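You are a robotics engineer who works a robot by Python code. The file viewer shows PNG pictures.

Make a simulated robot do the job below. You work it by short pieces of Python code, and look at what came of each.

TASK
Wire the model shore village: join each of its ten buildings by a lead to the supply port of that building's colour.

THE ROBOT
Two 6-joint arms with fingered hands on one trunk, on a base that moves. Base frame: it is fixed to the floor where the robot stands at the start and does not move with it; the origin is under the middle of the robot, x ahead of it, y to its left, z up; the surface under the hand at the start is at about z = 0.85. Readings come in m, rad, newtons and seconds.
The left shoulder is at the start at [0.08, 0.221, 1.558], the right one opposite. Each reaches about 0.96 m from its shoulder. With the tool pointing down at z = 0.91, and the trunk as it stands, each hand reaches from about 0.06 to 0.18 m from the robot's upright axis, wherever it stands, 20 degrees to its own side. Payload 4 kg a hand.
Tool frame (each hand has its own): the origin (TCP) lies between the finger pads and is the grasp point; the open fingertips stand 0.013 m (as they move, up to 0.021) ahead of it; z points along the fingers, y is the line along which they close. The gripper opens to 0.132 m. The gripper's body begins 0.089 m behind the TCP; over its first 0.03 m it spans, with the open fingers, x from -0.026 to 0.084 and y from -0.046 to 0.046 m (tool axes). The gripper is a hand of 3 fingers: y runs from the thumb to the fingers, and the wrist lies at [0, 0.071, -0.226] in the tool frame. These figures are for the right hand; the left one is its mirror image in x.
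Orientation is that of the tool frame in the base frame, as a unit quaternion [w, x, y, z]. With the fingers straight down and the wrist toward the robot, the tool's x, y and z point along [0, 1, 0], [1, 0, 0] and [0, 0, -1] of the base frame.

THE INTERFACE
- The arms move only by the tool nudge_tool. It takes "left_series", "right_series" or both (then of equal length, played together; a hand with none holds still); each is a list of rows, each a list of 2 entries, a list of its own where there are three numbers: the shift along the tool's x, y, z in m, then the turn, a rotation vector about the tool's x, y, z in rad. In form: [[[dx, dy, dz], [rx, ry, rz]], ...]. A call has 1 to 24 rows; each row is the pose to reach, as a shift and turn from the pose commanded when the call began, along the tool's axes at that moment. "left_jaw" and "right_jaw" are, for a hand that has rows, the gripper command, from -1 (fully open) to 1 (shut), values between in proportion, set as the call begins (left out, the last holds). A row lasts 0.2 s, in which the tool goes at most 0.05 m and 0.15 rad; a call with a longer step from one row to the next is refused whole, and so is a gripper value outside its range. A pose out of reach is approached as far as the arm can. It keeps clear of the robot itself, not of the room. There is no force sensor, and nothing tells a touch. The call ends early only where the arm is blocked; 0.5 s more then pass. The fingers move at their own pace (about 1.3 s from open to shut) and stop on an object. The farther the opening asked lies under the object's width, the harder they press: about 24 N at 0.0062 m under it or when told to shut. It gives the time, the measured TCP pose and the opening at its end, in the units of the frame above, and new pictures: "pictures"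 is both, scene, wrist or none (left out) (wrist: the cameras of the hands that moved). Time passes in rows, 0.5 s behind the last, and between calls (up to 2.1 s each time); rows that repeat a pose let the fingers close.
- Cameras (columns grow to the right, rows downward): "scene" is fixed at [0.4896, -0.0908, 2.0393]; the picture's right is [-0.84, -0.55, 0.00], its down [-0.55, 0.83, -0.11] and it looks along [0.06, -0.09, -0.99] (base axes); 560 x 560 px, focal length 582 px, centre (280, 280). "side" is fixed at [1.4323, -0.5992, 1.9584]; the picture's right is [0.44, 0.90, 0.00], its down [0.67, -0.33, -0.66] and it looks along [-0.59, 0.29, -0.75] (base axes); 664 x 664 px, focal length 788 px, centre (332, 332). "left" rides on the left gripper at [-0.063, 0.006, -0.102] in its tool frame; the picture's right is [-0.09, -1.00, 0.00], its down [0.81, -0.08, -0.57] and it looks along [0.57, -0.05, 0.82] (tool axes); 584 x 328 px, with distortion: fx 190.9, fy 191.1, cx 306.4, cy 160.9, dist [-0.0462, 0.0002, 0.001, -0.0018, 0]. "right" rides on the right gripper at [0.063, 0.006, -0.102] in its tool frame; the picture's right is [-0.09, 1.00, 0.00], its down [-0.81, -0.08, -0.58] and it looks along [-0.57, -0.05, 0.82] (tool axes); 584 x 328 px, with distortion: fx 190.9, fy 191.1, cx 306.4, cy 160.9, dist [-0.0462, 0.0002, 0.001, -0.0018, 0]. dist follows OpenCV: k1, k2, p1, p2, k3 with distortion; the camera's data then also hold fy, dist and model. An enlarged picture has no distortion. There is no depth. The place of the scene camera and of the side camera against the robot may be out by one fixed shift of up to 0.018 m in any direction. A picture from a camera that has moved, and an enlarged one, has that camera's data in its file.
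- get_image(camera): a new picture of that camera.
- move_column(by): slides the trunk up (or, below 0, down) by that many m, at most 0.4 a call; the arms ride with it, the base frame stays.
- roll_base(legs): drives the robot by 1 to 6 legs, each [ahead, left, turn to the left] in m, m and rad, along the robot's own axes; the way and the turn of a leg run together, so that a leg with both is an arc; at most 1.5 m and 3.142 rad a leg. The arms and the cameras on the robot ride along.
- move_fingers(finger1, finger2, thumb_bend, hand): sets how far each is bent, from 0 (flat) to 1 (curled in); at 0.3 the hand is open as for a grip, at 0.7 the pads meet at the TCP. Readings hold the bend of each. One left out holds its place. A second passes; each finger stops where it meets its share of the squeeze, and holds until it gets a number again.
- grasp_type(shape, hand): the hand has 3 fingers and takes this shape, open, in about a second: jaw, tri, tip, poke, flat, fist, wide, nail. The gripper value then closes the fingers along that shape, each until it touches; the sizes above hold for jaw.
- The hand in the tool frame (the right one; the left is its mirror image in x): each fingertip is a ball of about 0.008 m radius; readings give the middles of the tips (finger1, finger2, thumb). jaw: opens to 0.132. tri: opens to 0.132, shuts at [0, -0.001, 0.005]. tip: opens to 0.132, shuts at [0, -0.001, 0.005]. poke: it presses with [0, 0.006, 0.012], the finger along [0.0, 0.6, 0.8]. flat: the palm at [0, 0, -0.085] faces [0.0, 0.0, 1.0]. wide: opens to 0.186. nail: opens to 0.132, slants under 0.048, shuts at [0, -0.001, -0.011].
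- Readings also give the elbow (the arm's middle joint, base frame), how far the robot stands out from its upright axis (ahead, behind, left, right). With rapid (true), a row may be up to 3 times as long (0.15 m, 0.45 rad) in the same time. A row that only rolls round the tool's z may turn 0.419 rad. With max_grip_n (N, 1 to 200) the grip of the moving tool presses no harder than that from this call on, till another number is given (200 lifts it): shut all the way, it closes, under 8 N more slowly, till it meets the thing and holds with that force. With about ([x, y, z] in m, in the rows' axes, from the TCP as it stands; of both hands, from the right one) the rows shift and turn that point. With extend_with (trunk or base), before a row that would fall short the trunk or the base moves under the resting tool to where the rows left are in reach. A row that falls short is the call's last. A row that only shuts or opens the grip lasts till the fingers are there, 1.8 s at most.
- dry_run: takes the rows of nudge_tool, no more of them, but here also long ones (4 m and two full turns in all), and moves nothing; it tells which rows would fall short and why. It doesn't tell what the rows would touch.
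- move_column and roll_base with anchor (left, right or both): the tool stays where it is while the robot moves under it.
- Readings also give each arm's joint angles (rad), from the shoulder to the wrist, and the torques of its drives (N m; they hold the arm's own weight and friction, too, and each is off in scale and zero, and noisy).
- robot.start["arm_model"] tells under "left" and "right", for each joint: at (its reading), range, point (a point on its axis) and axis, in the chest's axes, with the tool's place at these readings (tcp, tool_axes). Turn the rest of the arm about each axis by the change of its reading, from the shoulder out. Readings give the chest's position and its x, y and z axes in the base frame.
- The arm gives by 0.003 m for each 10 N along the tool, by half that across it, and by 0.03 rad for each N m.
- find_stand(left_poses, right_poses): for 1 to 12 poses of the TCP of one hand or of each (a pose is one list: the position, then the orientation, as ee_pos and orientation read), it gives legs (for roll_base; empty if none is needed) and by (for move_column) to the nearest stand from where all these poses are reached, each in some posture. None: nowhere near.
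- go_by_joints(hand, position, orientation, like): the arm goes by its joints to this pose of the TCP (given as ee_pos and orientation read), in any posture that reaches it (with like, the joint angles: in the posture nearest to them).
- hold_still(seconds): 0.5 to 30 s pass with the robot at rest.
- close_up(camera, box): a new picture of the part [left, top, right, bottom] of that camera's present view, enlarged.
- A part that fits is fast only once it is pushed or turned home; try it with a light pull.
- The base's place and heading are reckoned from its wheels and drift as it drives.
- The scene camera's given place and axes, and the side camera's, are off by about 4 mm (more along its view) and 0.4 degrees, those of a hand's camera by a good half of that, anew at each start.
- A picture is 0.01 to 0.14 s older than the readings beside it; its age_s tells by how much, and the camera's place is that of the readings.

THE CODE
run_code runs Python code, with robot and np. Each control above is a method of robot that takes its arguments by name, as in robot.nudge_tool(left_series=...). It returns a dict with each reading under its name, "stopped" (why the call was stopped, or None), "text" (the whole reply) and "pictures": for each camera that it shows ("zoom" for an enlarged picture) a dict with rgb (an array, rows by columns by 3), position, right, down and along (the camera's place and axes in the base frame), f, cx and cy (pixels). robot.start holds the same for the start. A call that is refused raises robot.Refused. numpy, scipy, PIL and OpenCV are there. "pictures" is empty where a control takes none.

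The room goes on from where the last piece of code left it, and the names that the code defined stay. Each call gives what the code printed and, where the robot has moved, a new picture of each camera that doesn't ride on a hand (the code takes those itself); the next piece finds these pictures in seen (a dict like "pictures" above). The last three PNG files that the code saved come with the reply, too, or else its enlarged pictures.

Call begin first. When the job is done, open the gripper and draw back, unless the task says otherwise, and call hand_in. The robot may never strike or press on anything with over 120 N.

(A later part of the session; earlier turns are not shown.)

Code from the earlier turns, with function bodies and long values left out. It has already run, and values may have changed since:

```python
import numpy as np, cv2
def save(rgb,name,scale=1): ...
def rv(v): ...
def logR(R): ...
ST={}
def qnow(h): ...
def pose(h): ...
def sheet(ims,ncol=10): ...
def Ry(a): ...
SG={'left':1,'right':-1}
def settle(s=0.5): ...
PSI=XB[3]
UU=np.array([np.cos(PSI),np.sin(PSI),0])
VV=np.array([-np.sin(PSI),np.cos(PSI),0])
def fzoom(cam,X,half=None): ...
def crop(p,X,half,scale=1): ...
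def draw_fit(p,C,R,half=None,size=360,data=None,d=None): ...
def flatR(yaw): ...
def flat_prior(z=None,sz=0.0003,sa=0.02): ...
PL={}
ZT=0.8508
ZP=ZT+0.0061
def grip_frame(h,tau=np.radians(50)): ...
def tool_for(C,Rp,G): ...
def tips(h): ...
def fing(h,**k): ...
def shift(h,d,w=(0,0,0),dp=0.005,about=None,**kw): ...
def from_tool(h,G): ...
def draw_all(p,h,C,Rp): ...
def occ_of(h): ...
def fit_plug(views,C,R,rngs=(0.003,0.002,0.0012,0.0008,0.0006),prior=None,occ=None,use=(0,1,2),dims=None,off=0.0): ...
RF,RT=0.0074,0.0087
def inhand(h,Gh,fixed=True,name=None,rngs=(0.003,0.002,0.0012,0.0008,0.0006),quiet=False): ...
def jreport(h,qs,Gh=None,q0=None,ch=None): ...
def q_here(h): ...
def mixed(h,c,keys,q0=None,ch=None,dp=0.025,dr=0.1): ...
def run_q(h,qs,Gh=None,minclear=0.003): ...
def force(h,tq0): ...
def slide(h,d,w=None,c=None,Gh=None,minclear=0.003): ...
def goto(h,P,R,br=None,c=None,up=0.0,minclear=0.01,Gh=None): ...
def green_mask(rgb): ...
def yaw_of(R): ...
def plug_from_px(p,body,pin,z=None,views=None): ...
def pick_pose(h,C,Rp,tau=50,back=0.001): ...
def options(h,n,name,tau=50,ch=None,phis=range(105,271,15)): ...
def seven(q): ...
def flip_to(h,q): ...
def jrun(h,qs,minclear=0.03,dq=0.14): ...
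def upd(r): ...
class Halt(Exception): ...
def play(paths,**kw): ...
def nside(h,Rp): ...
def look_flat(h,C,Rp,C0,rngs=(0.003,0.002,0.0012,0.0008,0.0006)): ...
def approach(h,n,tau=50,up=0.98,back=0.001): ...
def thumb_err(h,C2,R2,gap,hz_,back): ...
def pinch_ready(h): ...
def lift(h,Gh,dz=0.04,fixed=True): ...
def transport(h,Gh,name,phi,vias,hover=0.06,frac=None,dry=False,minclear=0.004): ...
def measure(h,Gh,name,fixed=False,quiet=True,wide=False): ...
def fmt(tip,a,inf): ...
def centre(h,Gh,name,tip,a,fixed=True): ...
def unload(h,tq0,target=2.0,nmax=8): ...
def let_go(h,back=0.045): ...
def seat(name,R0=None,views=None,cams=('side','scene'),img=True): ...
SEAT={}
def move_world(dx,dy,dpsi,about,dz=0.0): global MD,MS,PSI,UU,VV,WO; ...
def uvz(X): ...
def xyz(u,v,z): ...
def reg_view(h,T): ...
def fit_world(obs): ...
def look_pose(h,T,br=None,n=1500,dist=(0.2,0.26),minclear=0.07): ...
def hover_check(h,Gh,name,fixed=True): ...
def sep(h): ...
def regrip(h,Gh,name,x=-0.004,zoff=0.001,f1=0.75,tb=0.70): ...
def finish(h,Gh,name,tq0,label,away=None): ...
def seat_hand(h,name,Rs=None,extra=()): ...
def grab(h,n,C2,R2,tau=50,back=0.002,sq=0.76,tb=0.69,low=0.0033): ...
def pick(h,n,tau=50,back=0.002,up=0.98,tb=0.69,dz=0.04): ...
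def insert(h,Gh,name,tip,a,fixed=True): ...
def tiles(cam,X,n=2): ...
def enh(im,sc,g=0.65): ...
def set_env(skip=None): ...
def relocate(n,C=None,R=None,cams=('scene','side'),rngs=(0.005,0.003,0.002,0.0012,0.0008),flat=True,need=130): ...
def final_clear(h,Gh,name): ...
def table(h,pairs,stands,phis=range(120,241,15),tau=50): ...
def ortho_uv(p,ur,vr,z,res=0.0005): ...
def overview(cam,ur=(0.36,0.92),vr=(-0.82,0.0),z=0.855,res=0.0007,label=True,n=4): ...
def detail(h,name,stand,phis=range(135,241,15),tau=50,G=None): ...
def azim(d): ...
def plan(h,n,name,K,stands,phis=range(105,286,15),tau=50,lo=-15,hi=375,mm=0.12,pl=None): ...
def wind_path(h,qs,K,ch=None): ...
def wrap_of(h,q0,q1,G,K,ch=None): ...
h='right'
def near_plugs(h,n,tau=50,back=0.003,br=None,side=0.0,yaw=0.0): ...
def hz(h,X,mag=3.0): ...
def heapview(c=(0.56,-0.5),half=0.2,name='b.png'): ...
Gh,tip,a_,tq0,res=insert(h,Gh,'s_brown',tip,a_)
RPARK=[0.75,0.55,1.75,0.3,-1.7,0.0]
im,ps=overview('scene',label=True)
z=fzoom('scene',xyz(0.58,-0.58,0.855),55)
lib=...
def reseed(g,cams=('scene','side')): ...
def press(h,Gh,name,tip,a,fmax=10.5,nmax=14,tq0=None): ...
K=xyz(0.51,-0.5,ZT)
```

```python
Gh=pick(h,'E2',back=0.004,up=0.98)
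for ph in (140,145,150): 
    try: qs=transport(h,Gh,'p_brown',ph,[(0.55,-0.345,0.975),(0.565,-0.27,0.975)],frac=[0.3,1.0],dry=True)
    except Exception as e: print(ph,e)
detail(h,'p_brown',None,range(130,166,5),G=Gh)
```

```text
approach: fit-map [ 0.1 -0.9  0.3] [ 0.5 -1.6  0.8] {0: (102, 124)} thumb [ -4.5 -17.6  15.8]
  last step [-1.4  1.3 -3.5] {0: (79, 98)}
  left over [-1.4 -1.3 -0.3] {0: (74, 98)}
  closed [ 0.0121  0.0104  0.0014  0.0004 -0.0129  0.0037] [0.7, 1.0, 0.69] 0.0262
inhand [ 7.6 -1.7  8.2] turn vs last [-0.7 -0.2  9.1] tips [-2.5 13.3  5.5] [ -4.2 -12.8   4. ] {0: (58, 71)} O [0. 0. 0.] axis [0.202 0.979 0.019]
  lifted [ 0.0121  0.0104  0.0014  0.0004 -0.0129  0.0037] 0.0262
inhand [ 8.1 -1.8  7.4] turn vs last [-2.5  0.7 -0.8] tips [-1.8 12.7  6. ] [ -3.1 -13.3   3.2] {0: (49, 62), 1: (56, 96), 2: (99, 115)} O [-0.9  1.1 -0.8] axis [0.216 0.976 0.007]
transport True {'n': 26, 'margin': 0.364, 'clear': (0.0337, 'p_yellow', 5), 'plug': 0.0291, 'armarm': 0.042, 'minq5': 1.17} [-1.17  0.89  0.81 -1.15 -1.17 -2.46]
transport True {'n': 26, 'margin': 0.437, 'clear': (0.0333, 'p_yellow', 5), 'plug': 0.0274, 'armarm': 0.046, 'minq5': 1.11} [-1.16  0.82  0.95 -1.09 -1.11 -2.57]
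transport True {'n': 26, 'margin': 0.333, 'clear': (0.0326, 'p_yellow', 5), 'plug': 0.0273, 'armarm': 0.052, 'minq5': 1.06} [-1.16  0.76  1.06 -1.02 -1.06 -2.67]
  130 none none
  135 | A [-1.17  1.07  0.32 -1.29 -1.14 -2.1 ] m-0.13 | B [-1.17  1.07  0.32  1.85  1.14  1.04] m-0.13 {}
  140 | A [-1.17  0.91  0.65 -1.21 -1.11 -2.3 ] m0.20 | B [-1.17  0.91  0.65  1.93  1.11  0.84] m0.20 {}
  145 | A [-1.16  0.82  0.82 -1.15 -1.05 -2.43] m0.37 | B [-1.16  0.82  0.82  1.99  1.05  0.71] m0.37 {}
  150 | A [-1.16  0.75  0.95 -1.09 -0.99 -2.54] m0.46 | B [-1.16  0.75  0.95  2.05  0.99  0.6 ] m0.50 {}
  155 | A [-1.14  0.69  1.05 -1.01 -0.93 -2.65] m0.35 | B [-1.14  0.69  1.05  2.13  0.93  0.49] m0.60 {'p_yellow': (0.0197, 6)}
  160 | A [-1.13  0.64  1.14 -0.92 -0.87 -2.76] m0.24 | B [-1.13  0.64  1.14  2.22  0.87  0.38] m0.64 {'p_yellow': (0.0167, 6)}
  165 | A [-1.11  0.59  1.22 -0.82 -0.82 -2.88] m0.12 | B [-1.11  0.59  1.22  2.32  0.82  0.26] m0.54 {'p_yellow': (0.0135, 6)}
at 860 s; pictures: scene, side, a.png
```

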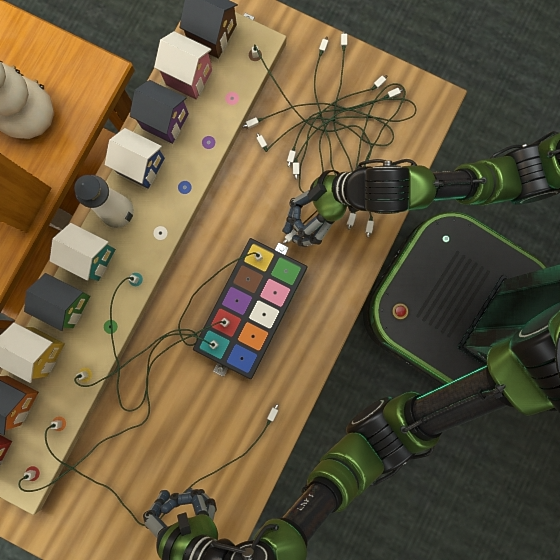

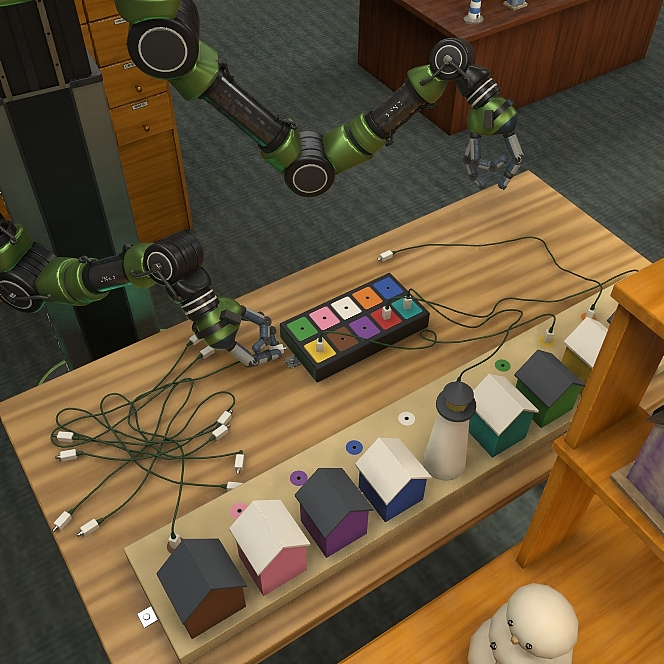

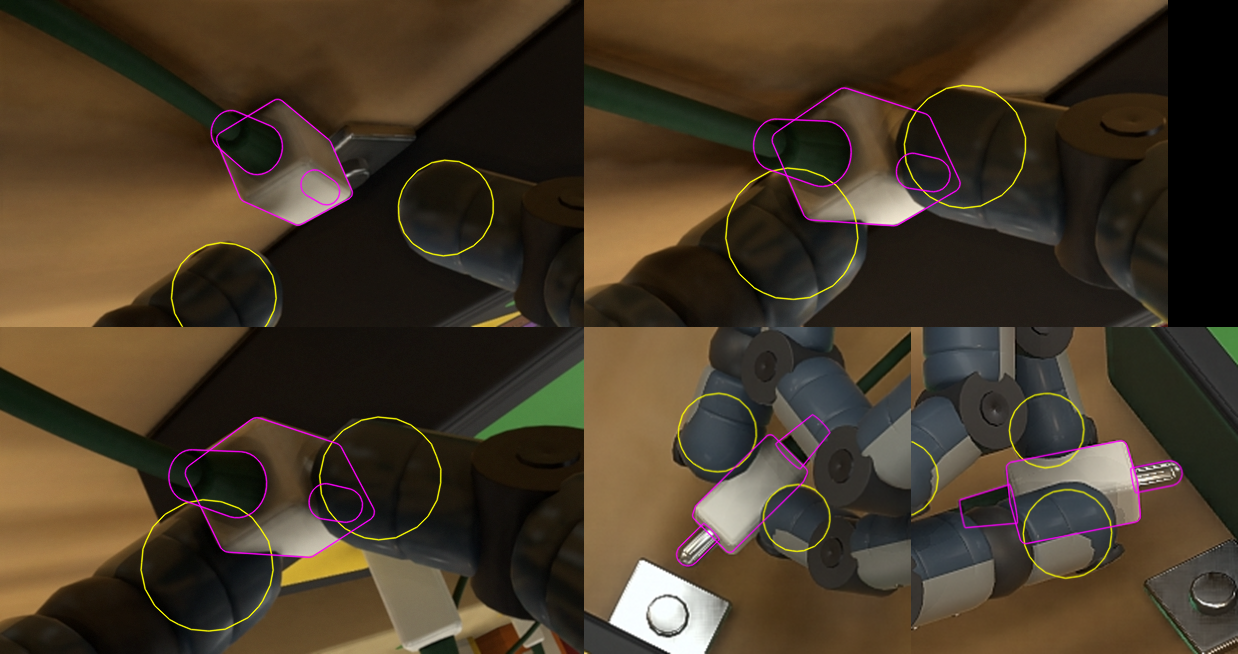

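```python
lib='''
ROLL={'right':np.radians(5),'left':0.0}
def pick_pose(h,C,Rp,tau=50,back=0.001):
    G=grip_frame(h,np.radians(tau)); Rf=flatR(yaw_of(Rp))
    return tool_for(np.r_[C[:2],C[2]+0.0028-0.0125*ROLL[h]]-back*Rf[:,0],Rf@rv([SG[h]*ROLL[h],0,0]),G)
def set_down(h,Gh,n,d=(0,0,0),up=0.03):
    C,Rp=from_tool(h,Gh); Rf=flatR(yaw_of(Rp)); w=logR(Rf@Rp.T); w=w if np.linalg.norm(w)<0.3 else w*0
    shift(h,np.r_[d[0],d[1],ZP+0.004-C[2]],w,about=C,dp=0.008); settle()
    C,Rp=from_tool(h,Gh); P,R=pose(h); T=P+tips(h)@R.T; dz=max(ZP+0.0006-C[2],ZT+0.0085-T[[0,2],2].min())
    shift(h,[0,0,dz],dp=0.003); settle(); C,Rp=from_tool(h,Gh)
    fing(h,finger1=0.6,thumb_bend=0.66); shift(h,[0,0,up],dp=0.008); settle()
    PL[n]=(np.r_[C[:2],ZP],flatR(yaw_of(Rp)))
'''
open('/workdir/lib47.py','w').write(lib); exec(lib)
set_down(h,Gh,'E2',-0.006*VV,up=0.02)
z=hz(h,PL['E2'][0],4); C,R,inf=fit_plug([z]+[crop(fzoom(c,PL['E2'][0]),PL['E2'][0],130) for c in('scene','side')],*PL['E2'],(0.004,0.003,0.002,0.0012,0.0008),flat_prior(ZP,0.001,0.05),occ=occ_of(h),off=0.001)
print(np.round((C-PL['E2'][0])*1000,1),inf['per'],np.round(uvz(C),4),np.degrees(yaw_of(R)-PSI)); save(draw_all(z,h,C,R),'a.png')
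```

```text
[-0.6 -0.9  1.3] {0: (96, 137), 1: (94, 133), 2: (76, 115)} [ 0.5613 -0.3451  0.8582] 72.61970978615344
at 866 s; pictures: scene, side, a.png
```

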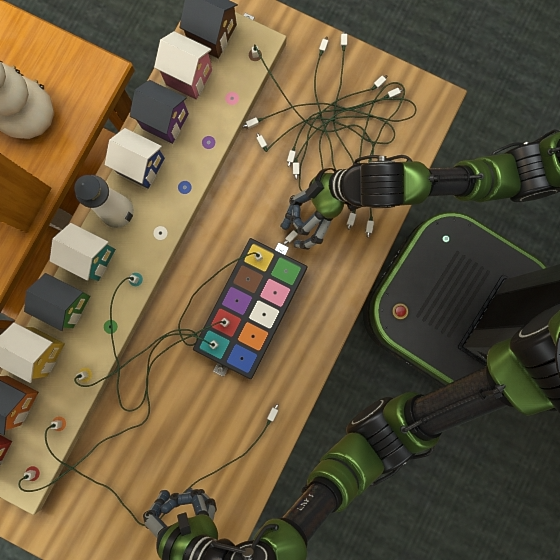

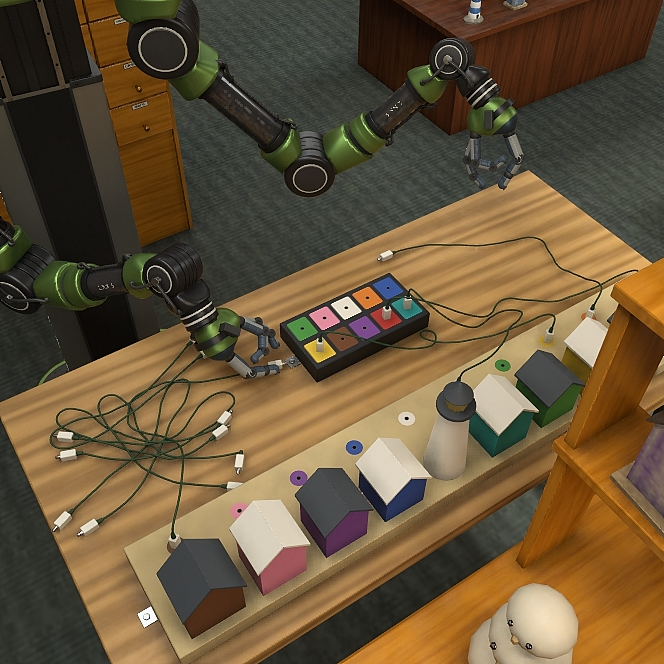

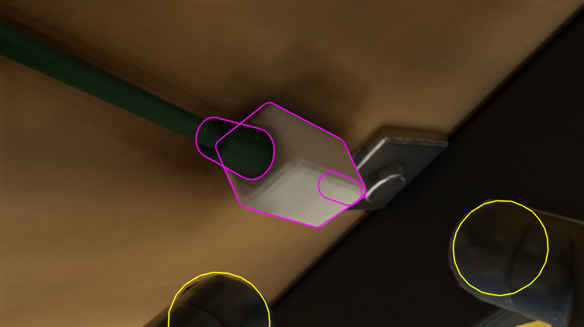

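```python
LPARK2=[1.65,0.6,1.75,-2.5,1.5,0]
print(jreport('left',[LPARK2],q0=q_here('left'))); jrun('left',[LPARK2])
PL['E2']=(np.r_[C[:2],ZP],flatR(yaw_of(R)))
Gh=pick(h,'E2',back=0.004,up=0.0)
```

```text
{'clear': (0.116, 'table', np.int64(18)), 'plug': (9.0,), 'armarm': 0.251, 'track': [[0.528, 0.161, 1.033], [0.505, 0.18, 1.033], [0.456, 0.215, 1.034], [0.43, 0.231, 1.034], [0.376, 0.257, 1.034], [0.348, 0.269, 1.034], [0.29, 0.287, 1.035]]}
approach: fit-map [-0.7 -0.2  1.7] [ 0.8 -0.   0.2] {0: (87, 99)} thumb [ -2.4 -17.6  14.6]
  last step [-1.3  0.8 -2.3] {0: (74, 90)}
  left over [-1.1 -0.2 -0.4] {0: (74, 87)}
  closed [ 0.0115  0.01    0.0027 -0.0002 -0.0108  0.005 ] [0.7, 1.0, 0.69] 0.024
inhand [ 4.7  0.4 11.5] turn vs last [-1.  -0.4  8.2] tips [-6.2 12.8  3.5] [ -6.8 -11.1   4.6] {0: (43, 55)} O [0. 0. 0.] axis [0.057 0.998 0.019]
  lifted [ 0.0115  0.01    0.0027 -0.0002 -0.0108  0.005 ] 0.024
inhand [6.4 0.6 8.6] turn vs last [ 2.1  0.3 -1.2] tips [-3.5 11.5  2.3] [ -3.6 -12.4   4.3] {0: (46, 55), 1: (61, 111), 2: (94, 107)} O [ 0.1  2.7 -0.2] axis [0.079 0.997 0.015]
at 881 s; pictures: scene, side, a.png
```

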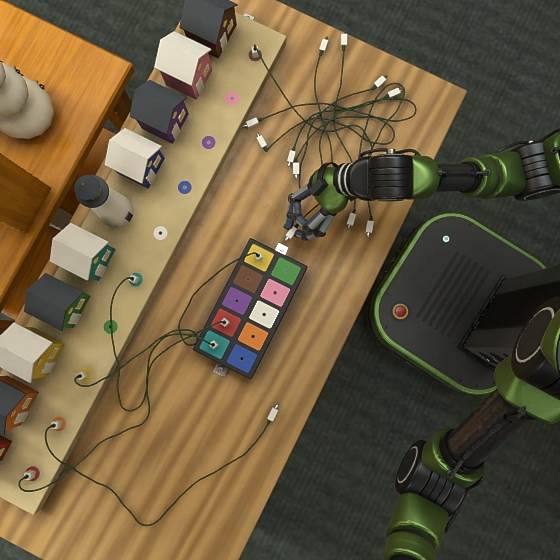

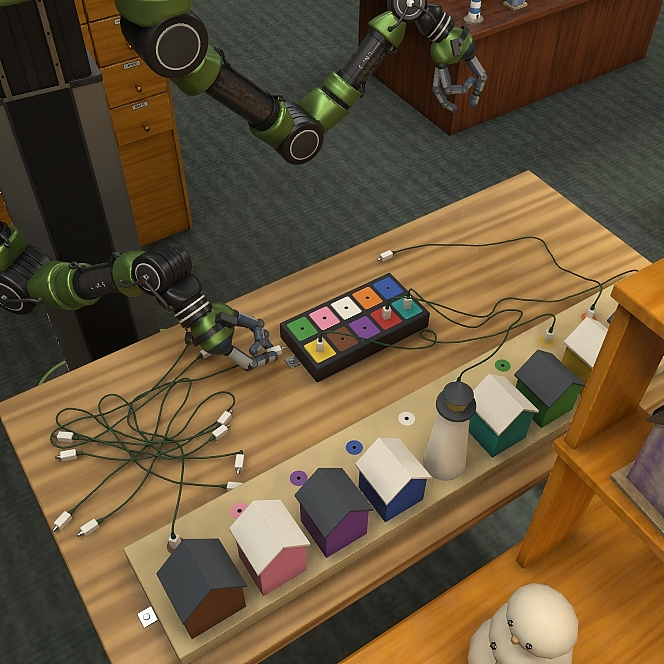

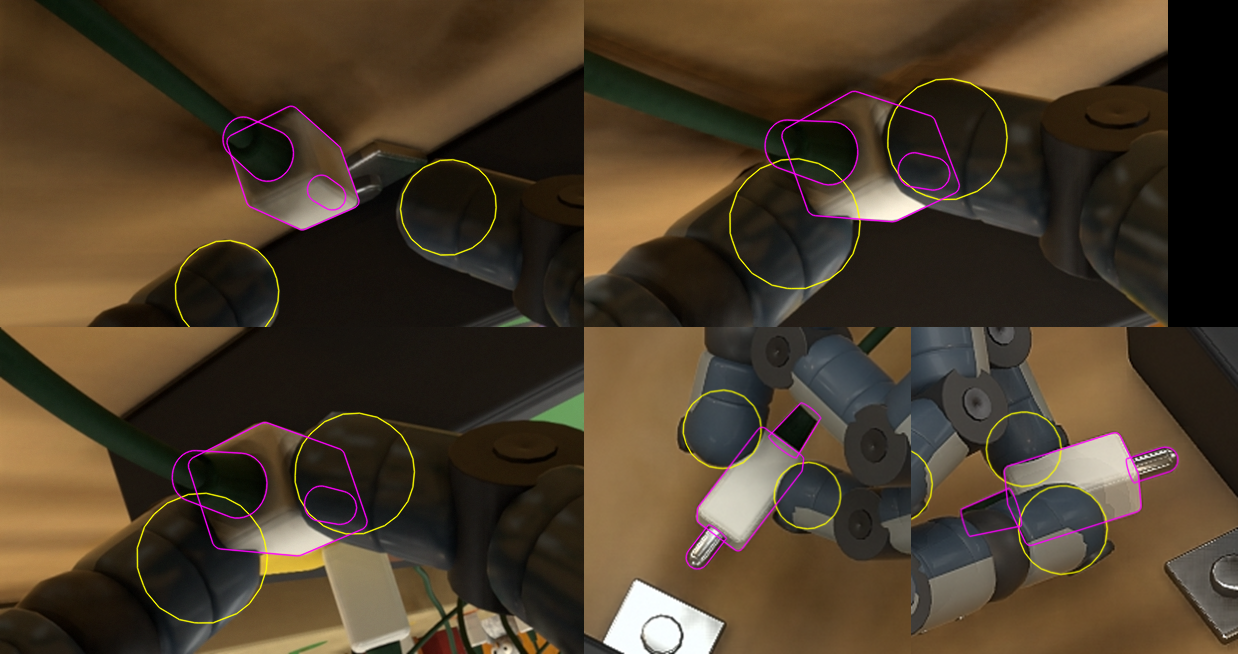

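```python
qs=transport(h,Gh,'p_brown',153,[(0.55,-0.35,0.965),(0.56,-0.27,0.97)],frac=[0.3,1.0],dry=True)
k=len(qs)*6//10; run_q(h,qs[:k],Gh); settle(); print(sep(h),np.round(uvz(from_tool(h,Gh)[0]),3))
heapview((0.58,-0.5),0.3)
```

```text
transport True {'n': 25, 'margin': 0.066, 'clear': (0.0324, 'p_yellow', 6), 'plug': 0.0275, 'armarm': 0.117, 'minq5': 0.94} [-1.12  0.65  1.28 -0.81 -0.94 -2.94]
0.024 [ 0.555 -0.302  0.968]
at 885 s; pictures: scene, side, b.png
```

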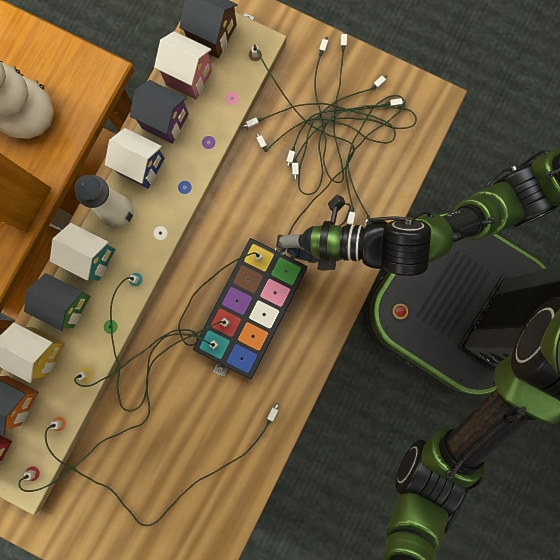

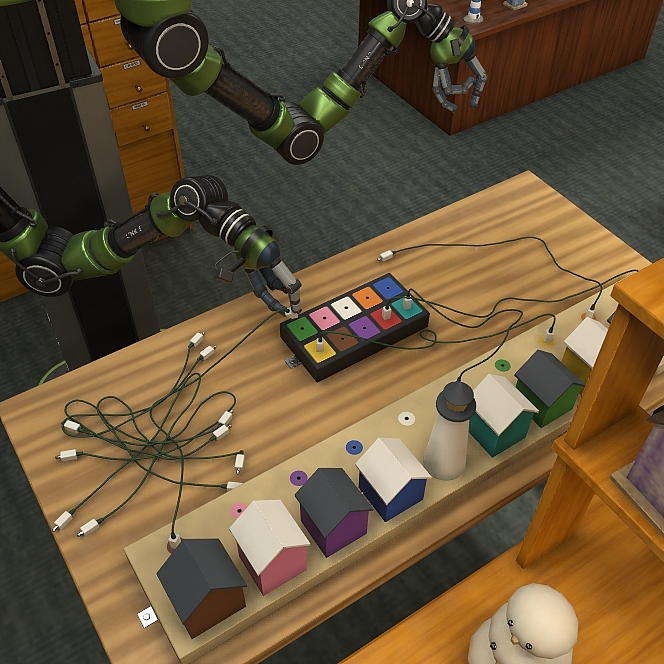

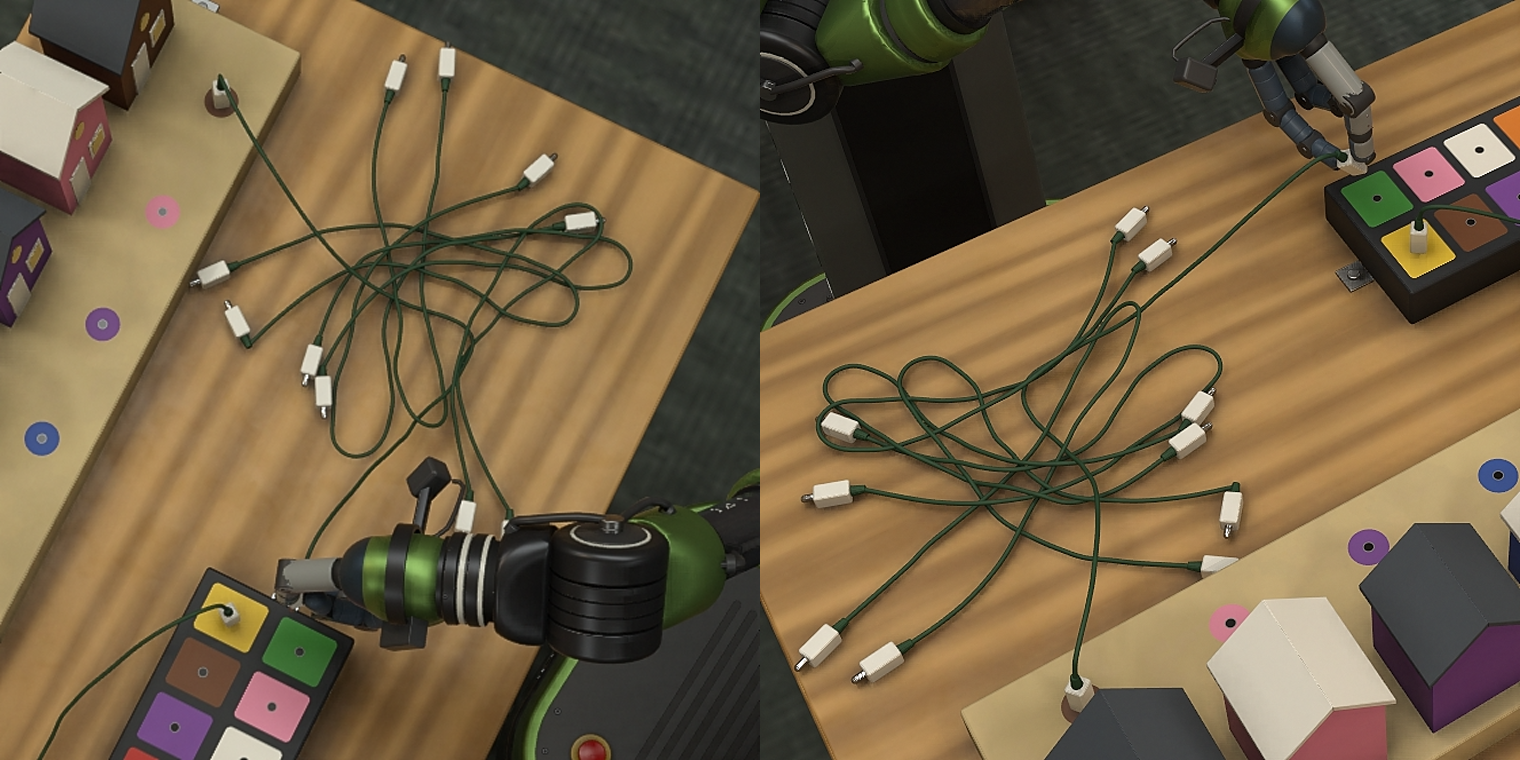

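```python
Gh,inf=inhand(h,Gh,fixed=('side',))
detail(h,'p_brown',None,range(135,156,5),G=Gh)
transport(h,Gh,'p_brown',146,[(0.565,-0.26,0.968)],frac=[1.0]); print(sep(h))
Gh,tip,a_=hover_check(h,Gh,'p_brown',fixed=True); final_clear(h,Gh,'p_brown')
heapview((0.58,-0.5),0.3)
```

```text
inhand [ 5.7  0.5 10.2] turn vs last [-7.4  0.2 -0.5] tips [-5.1 11.6  4.4] [ -5.  -12.4   3.3] {0: (58, 87), 1: (99, 122)} O [ 0.7 -0.5 -0. ] axis [-0.131  0.579 -0.805]
  135 | A [-1.17  1.01  0.46 -1.25 -1.14 -2.21] m0.01 | B [-1.17  1.01  0.46  1.89  1.14  0.93] m0.01 {}
  140 | A [-1.17  0.88  0.7  -1.19 -1.1  -2.37] m0.25 | B [-1.17  0.88  0.7   1.95  1.1   0.77] m0.25 {}
  145 | A [-1.16  0.8   0.86 -1.13 -1.04 -2.49] m0.41 | B [-1.16  0.8   0.86  2.01  1.04  0.66] m0.41 {}
  150 | A [-1.15  0.74  0.98 -1.06 -0.98 -2.6 ] m0.41 | B [-1.15  0.74  0.98  2.08  0.98  0.55] m0.53 {}
  155 | A [-1.14  0.68  1.08 -0.98 -0.92 -2.71] m0.30 | B [-1.14  0.68  1.08  2.16  0.92  0.44] m0.63 {'p_yellow': (0.0184, 6)}
transport True {'n': 9, 'margin': 0.361, 'clear': (0.0367, 'p_yellow', 5), 'plug': 0.0298, 'armarm': 0.11, 'minq5': 1.04} [-1.16  0.8   1.   -1.05 -1.09 -2.64]
0.024
inhand [5.7 0.6 9.7] turn vs last [ 6.4 -1.6 -0.2] tips [-4.8 11.8  2.9] [ -4.6 -12.1   4.5] {0: (65, 96), 1: (77, 103), 2: (105, 149)} O [ 1.5  0.4 -1.9] axis [-0.02   0.018 -1.   ]
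pin tip mm [-0.91  0.11 36.51] tilt deg [1.  1.2] reg [ 1.3  0.5 -0.8 -0.8  0.1  0.6] {'p_purple': 62, 'p_brown': 63, 'p_yellow': 87, 'p_pink': 8, 'p_green': 66, 'p_teal': 16, 'p_red': 27, 'p_orange': 18, 'p_white': 9, 's_teal': 47, 's_white': 72} sd [0.04 0.08 0.07]
final clearance {'box': (0.0047, 6), 'p_yellow': (0.022, 5)} marg 0.41
at 888 s; pictures: scene, side, a.png, b.png
```

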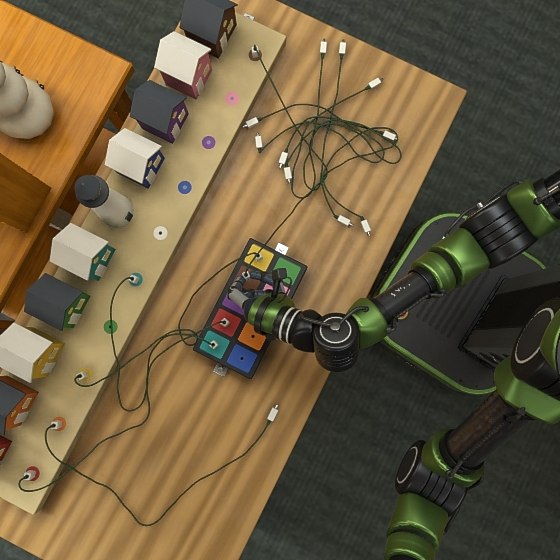

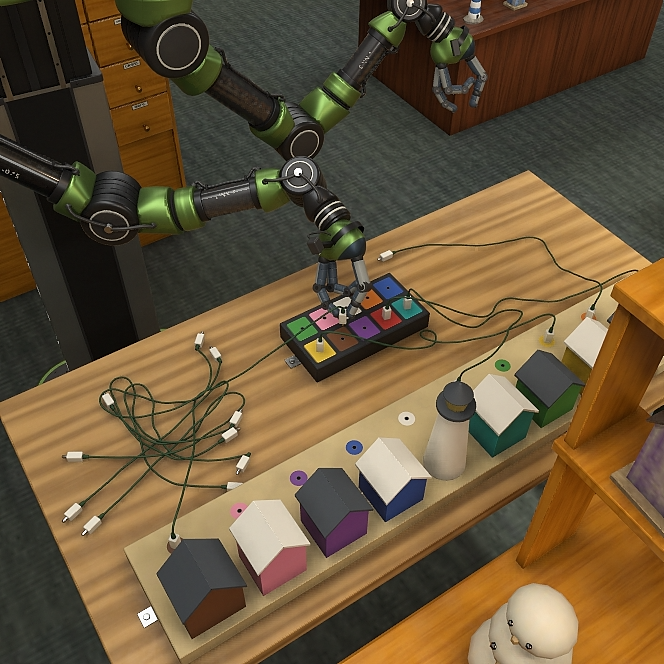

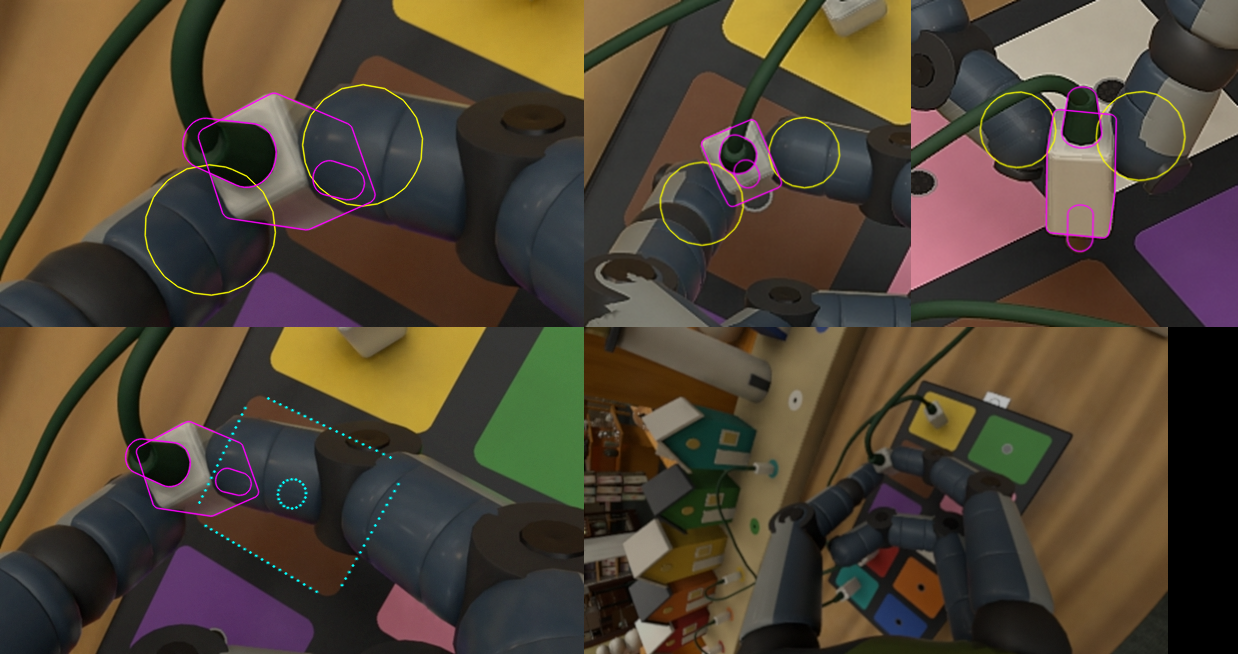

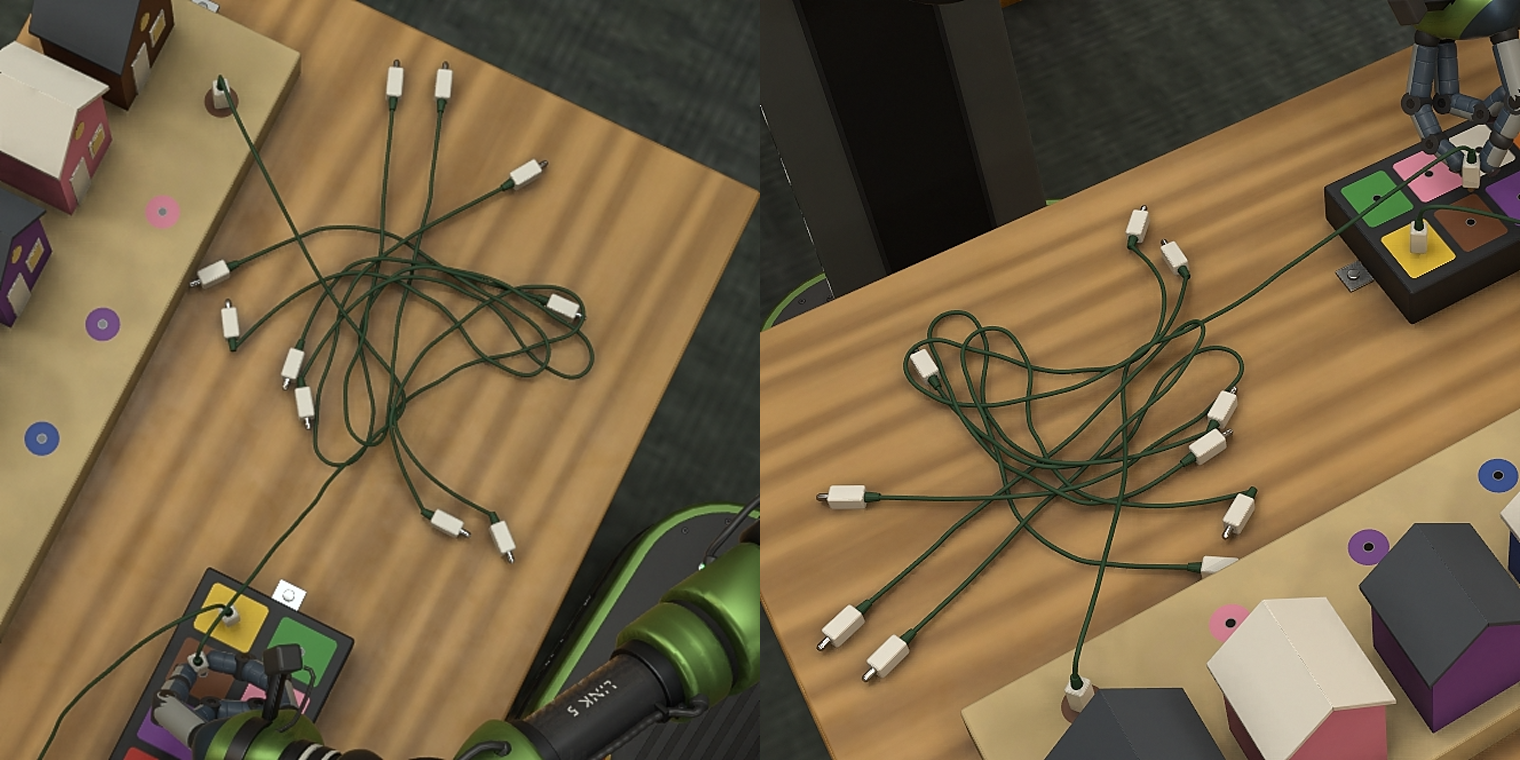

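```python
Gh,tip,a_,tq0,res=insert(h,Gh,'p_brown',tip,a_)
if res=='home': save(finish(h,Gh,'p_brown',tq0,'E2'),'b.png',1.5); set_env()
```

```text
8mm tip [ 0.04  0.16 10.01] tilt [-0.5  0.1] reg 446 fit 229 f [-4.4 11.7  2.6] th [ -4.3 -12.2   4.5]
  2mm tip [ 0.38 -0.6   1.39] tilt [-0.6 -0.4] reg 415 fit 79 f [-5.  11.7  3.8] th [ -5.  -12.3   3.8]
  2mm tip [-0.33 -0.42  2.2 ] tilt [-0.7 -0.5] reg 432 fit 77 f [-4.9 11.7  3.7] th [ -5.  -12.3   3.8]
  2mm tip [ 0.4  -0.02  1.81] tilt [-0.7 -0.5] reg 434 fit 76 f [-4.9 11.6  3.7] th [ -5.  -12.3   3.8]
   0 F [-0.2 -0.   1.1] tip [-0.58  0.01 -0.07] tilt [-0.8 -0.3] reg 429 fit 82 f [-5.  11.7  3.6] th [ -5.  -12.3   3.7] 0.024
   1 F [-1.6 -1.2  2. ] tip [-0.59  0.03 -1.37] tilt [-2.7 -0.3] reg 424 fit 79 f [-4.5 12.   3.3] th [ -5.7 -12.4   4.1] 0.0244
   2 F [-0.8 -1.9  4.3] tip [-0.41  0.04 -2.83] tilt [-0.2 -1.3] reg 427 fit 82 f [-5.4 12.2  4.1] th [ -6.2 -12.9   3.4] 0.0252
   3 F [-1.6 -1.6  6.2] tip [-0.46 -0.02 -3.77] tilt [-0.3 -1.2] reg 433 fit 83 f [-5.1 12.2  4. ] th [ -6.  -13.    3.4] 0.0252
   4 F [-1.  -1.7  7.5] tip [-0.43 -0.07 -4.71] tilt [ 0.2 -1.6] reg 426 fit 82 f [-5.  12.3  4. ] th [ -5.9 -12.9   3.3] 0.0252
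   5 F [-1.3 -1.   8. ] tip [-0.63 -0.17 -5.29] tilt [ 0.9 -1.6] reg 413 fit 88 f [-4.1 11.8  4.4] th [ -2.5 -13.6   2. ] 0.0255
   6 F [-0.3  0.1  7.3] tip [-0.38 -0.04 -8.5 ] tilt [ 1.6 -0.3] reg 397 fit 88 f [-4.4 12.3  3. ] th [ -3.  -13.1   2.1] 0.0255
   7 F [-0.9 -0.3  8.5] tip [-0.37  0.02 -9.06] tilt [ 1.  -0.2] reg 399 fit 82 f [-4.3 12.4  3. ] th [ -3.  -13.1   2.1] 0.0255
   8 F [-2.9 -4.2  9.5] tip [-0.79 -0.22 -9.5 ] tilt [-0.8 -0.4] reg 388 fit 93 f [-4.3 11.6  2.9] th [ -2.1 -13.9   1.8] 0.0257
   9 F [-1.5 -4.4 12.6] tip [-0.48  0.03 -9.39] tilt [-0.7 -0.1] reg 405 fit 89 f [-3.8 11.2  2.5] th [ -2.4 -13.1   1.9] 0.0243
   -> home
  unloaded [ 0.2  0.3 -1.5]
  pull [-0.9  1.5 -1.9] tip [-0.38  0.45 -9.24] tilt [-0.5  2. ] reg 401 fit 85 f [-4.4 11.6  2.6] th [ -3.5 -12.6   2.8]
  reg [ 0.   0.9 -0. ] {'p_purple': 58, 'p_brown': 110, 'p_yellow': 94, 'p_pink': 28, 'p_green': 87, 'p_teal': 7, 'p_red': 2, 'p_orange': 10, 'p_white': 21, 's_teal': 48, 's_white': 72}
p_brown centre height 13.75 lowest edge 1.65 tilt 0.9 xy [-0.8 -0.2] {0: (121, 153)}
at 917 s; pictures: scene, side, a.png, b.png
```

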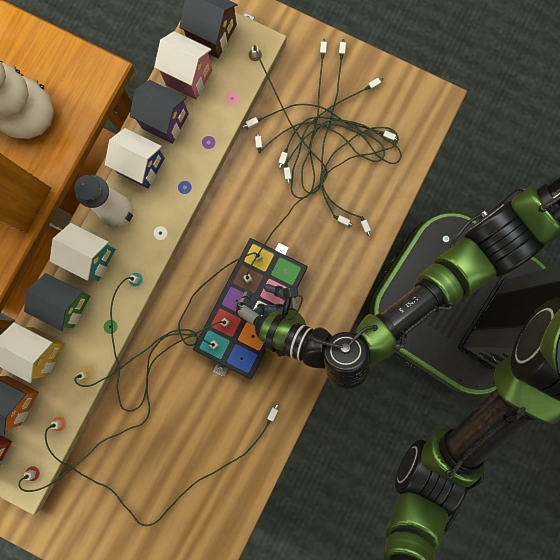

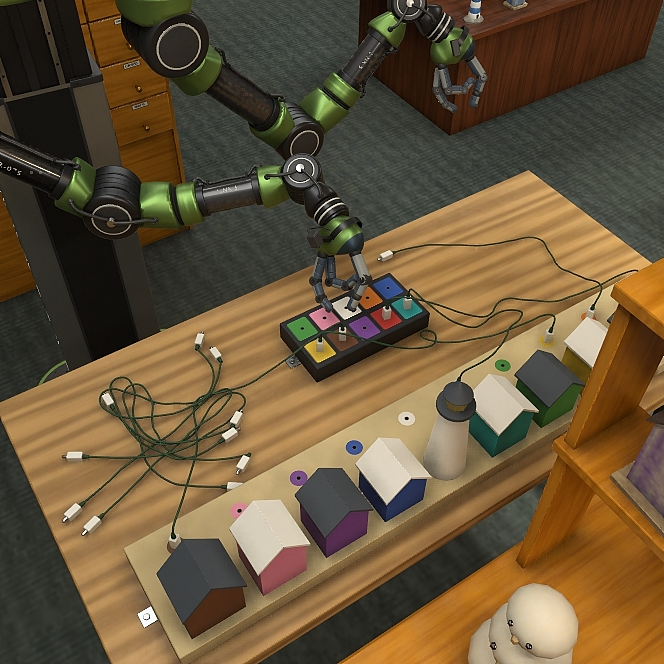

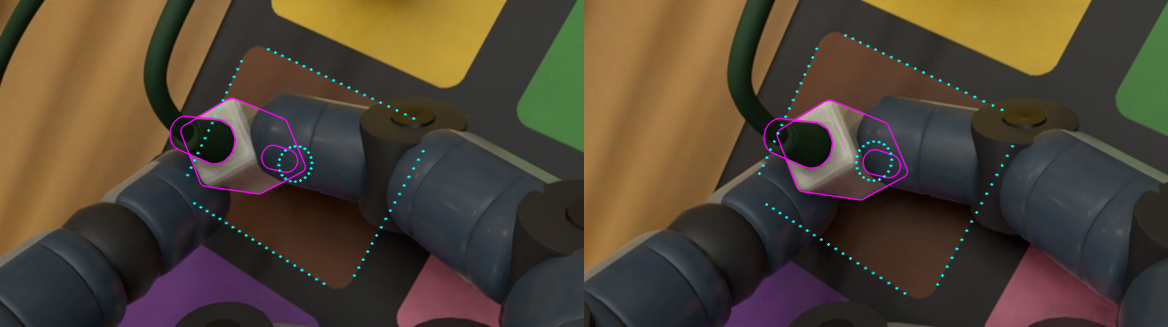

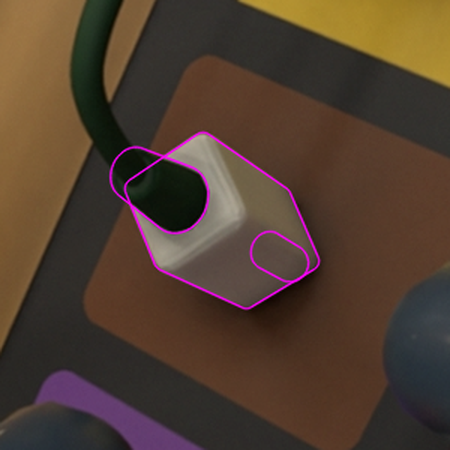

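```python
def retire(h='right',up=0.08,back=0.04):
    slide(h,np.array([0,0,up])-back*UU); q=q_here(h); P=pose(h)[0]
    qs,ok=mixed(h,np.zeros(3),[(np.r_[xyz(0.56,-0.6,0)[:2],max(P[2],1.05)],np.array([0.3,-1.5,0.0]))]); run_q(h,qs,minclear=0.02)
    jrun(h,[RPARK]); settle()
retire()
ims=[seat(n,SEAT[n][1]) for n in('p_brown','s_brown')]
save(sheet([i if isinstance(i,np.ndarray) else i[-1] for i in ims],1),'b.png')
im,ps=overview('scene',label=False,ur=(0.38,0.84),vr=(-0.82,-0.15),res=0.0005); save(im,'a.png')
```

```text
p_brown centre height 12.42 lowest edge 0.25 tilt 1.4 xy [-0.2 -0.2] {0: (104, 148), 1: (76, 123)}
s_brown centre height 12.47 lowest edge 0.13 tilt 2.6 xy [-0.5 -0. ] {0: (87, 121), 1: (102, 141)}
at 934 s; pictures: scene, side, b.png, a.png
```

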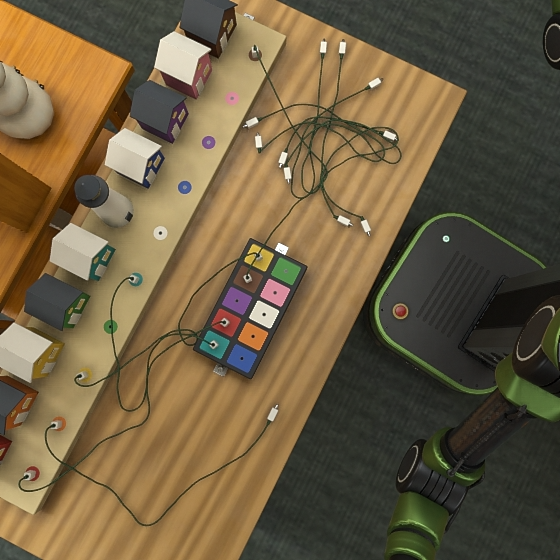

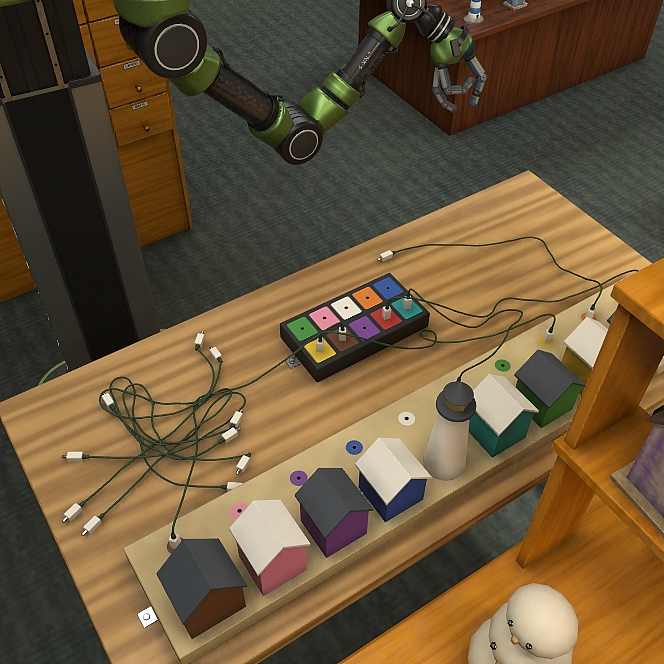

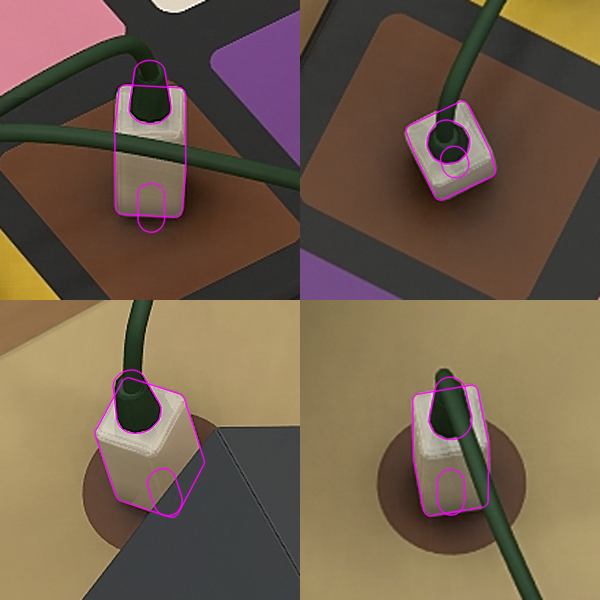

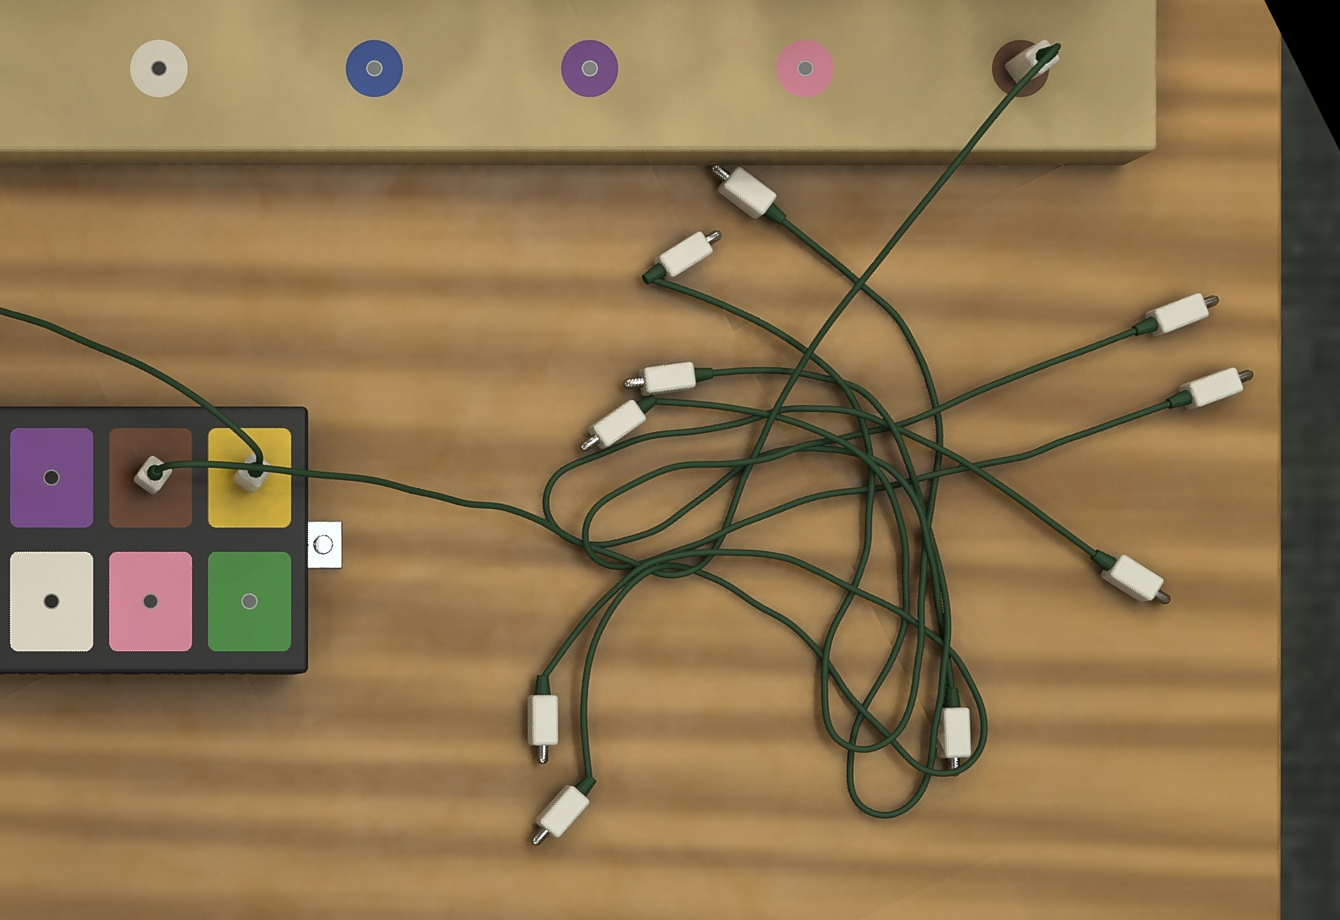

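```python
def fine_ortho(cam,ur,vr,res=0.00025,z=0.855,step=0.1):
    us=np.arange(ur[1],ur[0],-res); vs=np.arange(vr[1],vr[0],-res); out=np.zeros((len(us),len(vs),3),np.uint8); n=int(step/res)
    for i in range(0,len(us),n):
        for j in range(0,len(vs),n):
            u1,v1=us[i],vs[j]; p=fzoom(cam,xyz(u1-step/2,v1-step/2,z)); t=ortho_uv(p,(u1-step-res,u1),(v1-step-res,v1),z,res)[:n,:n]
            hh,ww=out[i:i+n,j:j+n].shape[:2]; out[i:i+n,j:j+n]=t[:hh,:ww]
    g=(255*(out/255.)**0.7).astype(np.uint8)
    for u in np.arange(np.ceil(ur[0]*20)/20,ur[1],0.05): cv2.putText(g,f'{u:.2f}',(2,int((ur[1]-u)/res)+4),0,0.45,(0,0,255),1)
    for v in np.arange(np.ceil(vr[0]*20)/20,vr[1],0.05): cv2.putText(g,f'{v:.2f}',(int((vr[1]-v)/res)-22,14),0,0.45,(0,0,255),1)
    return g
save(fine_ortho('scene',(0.42,0.70),(-0.68,-0.39),0.00022),'a.png'); save(fine_ortho('side',(0.42,0.70),(-0.68,-0.39),0.00022),'b.png')
```

```text
at 934 s; pictures: a.png, b.png
```

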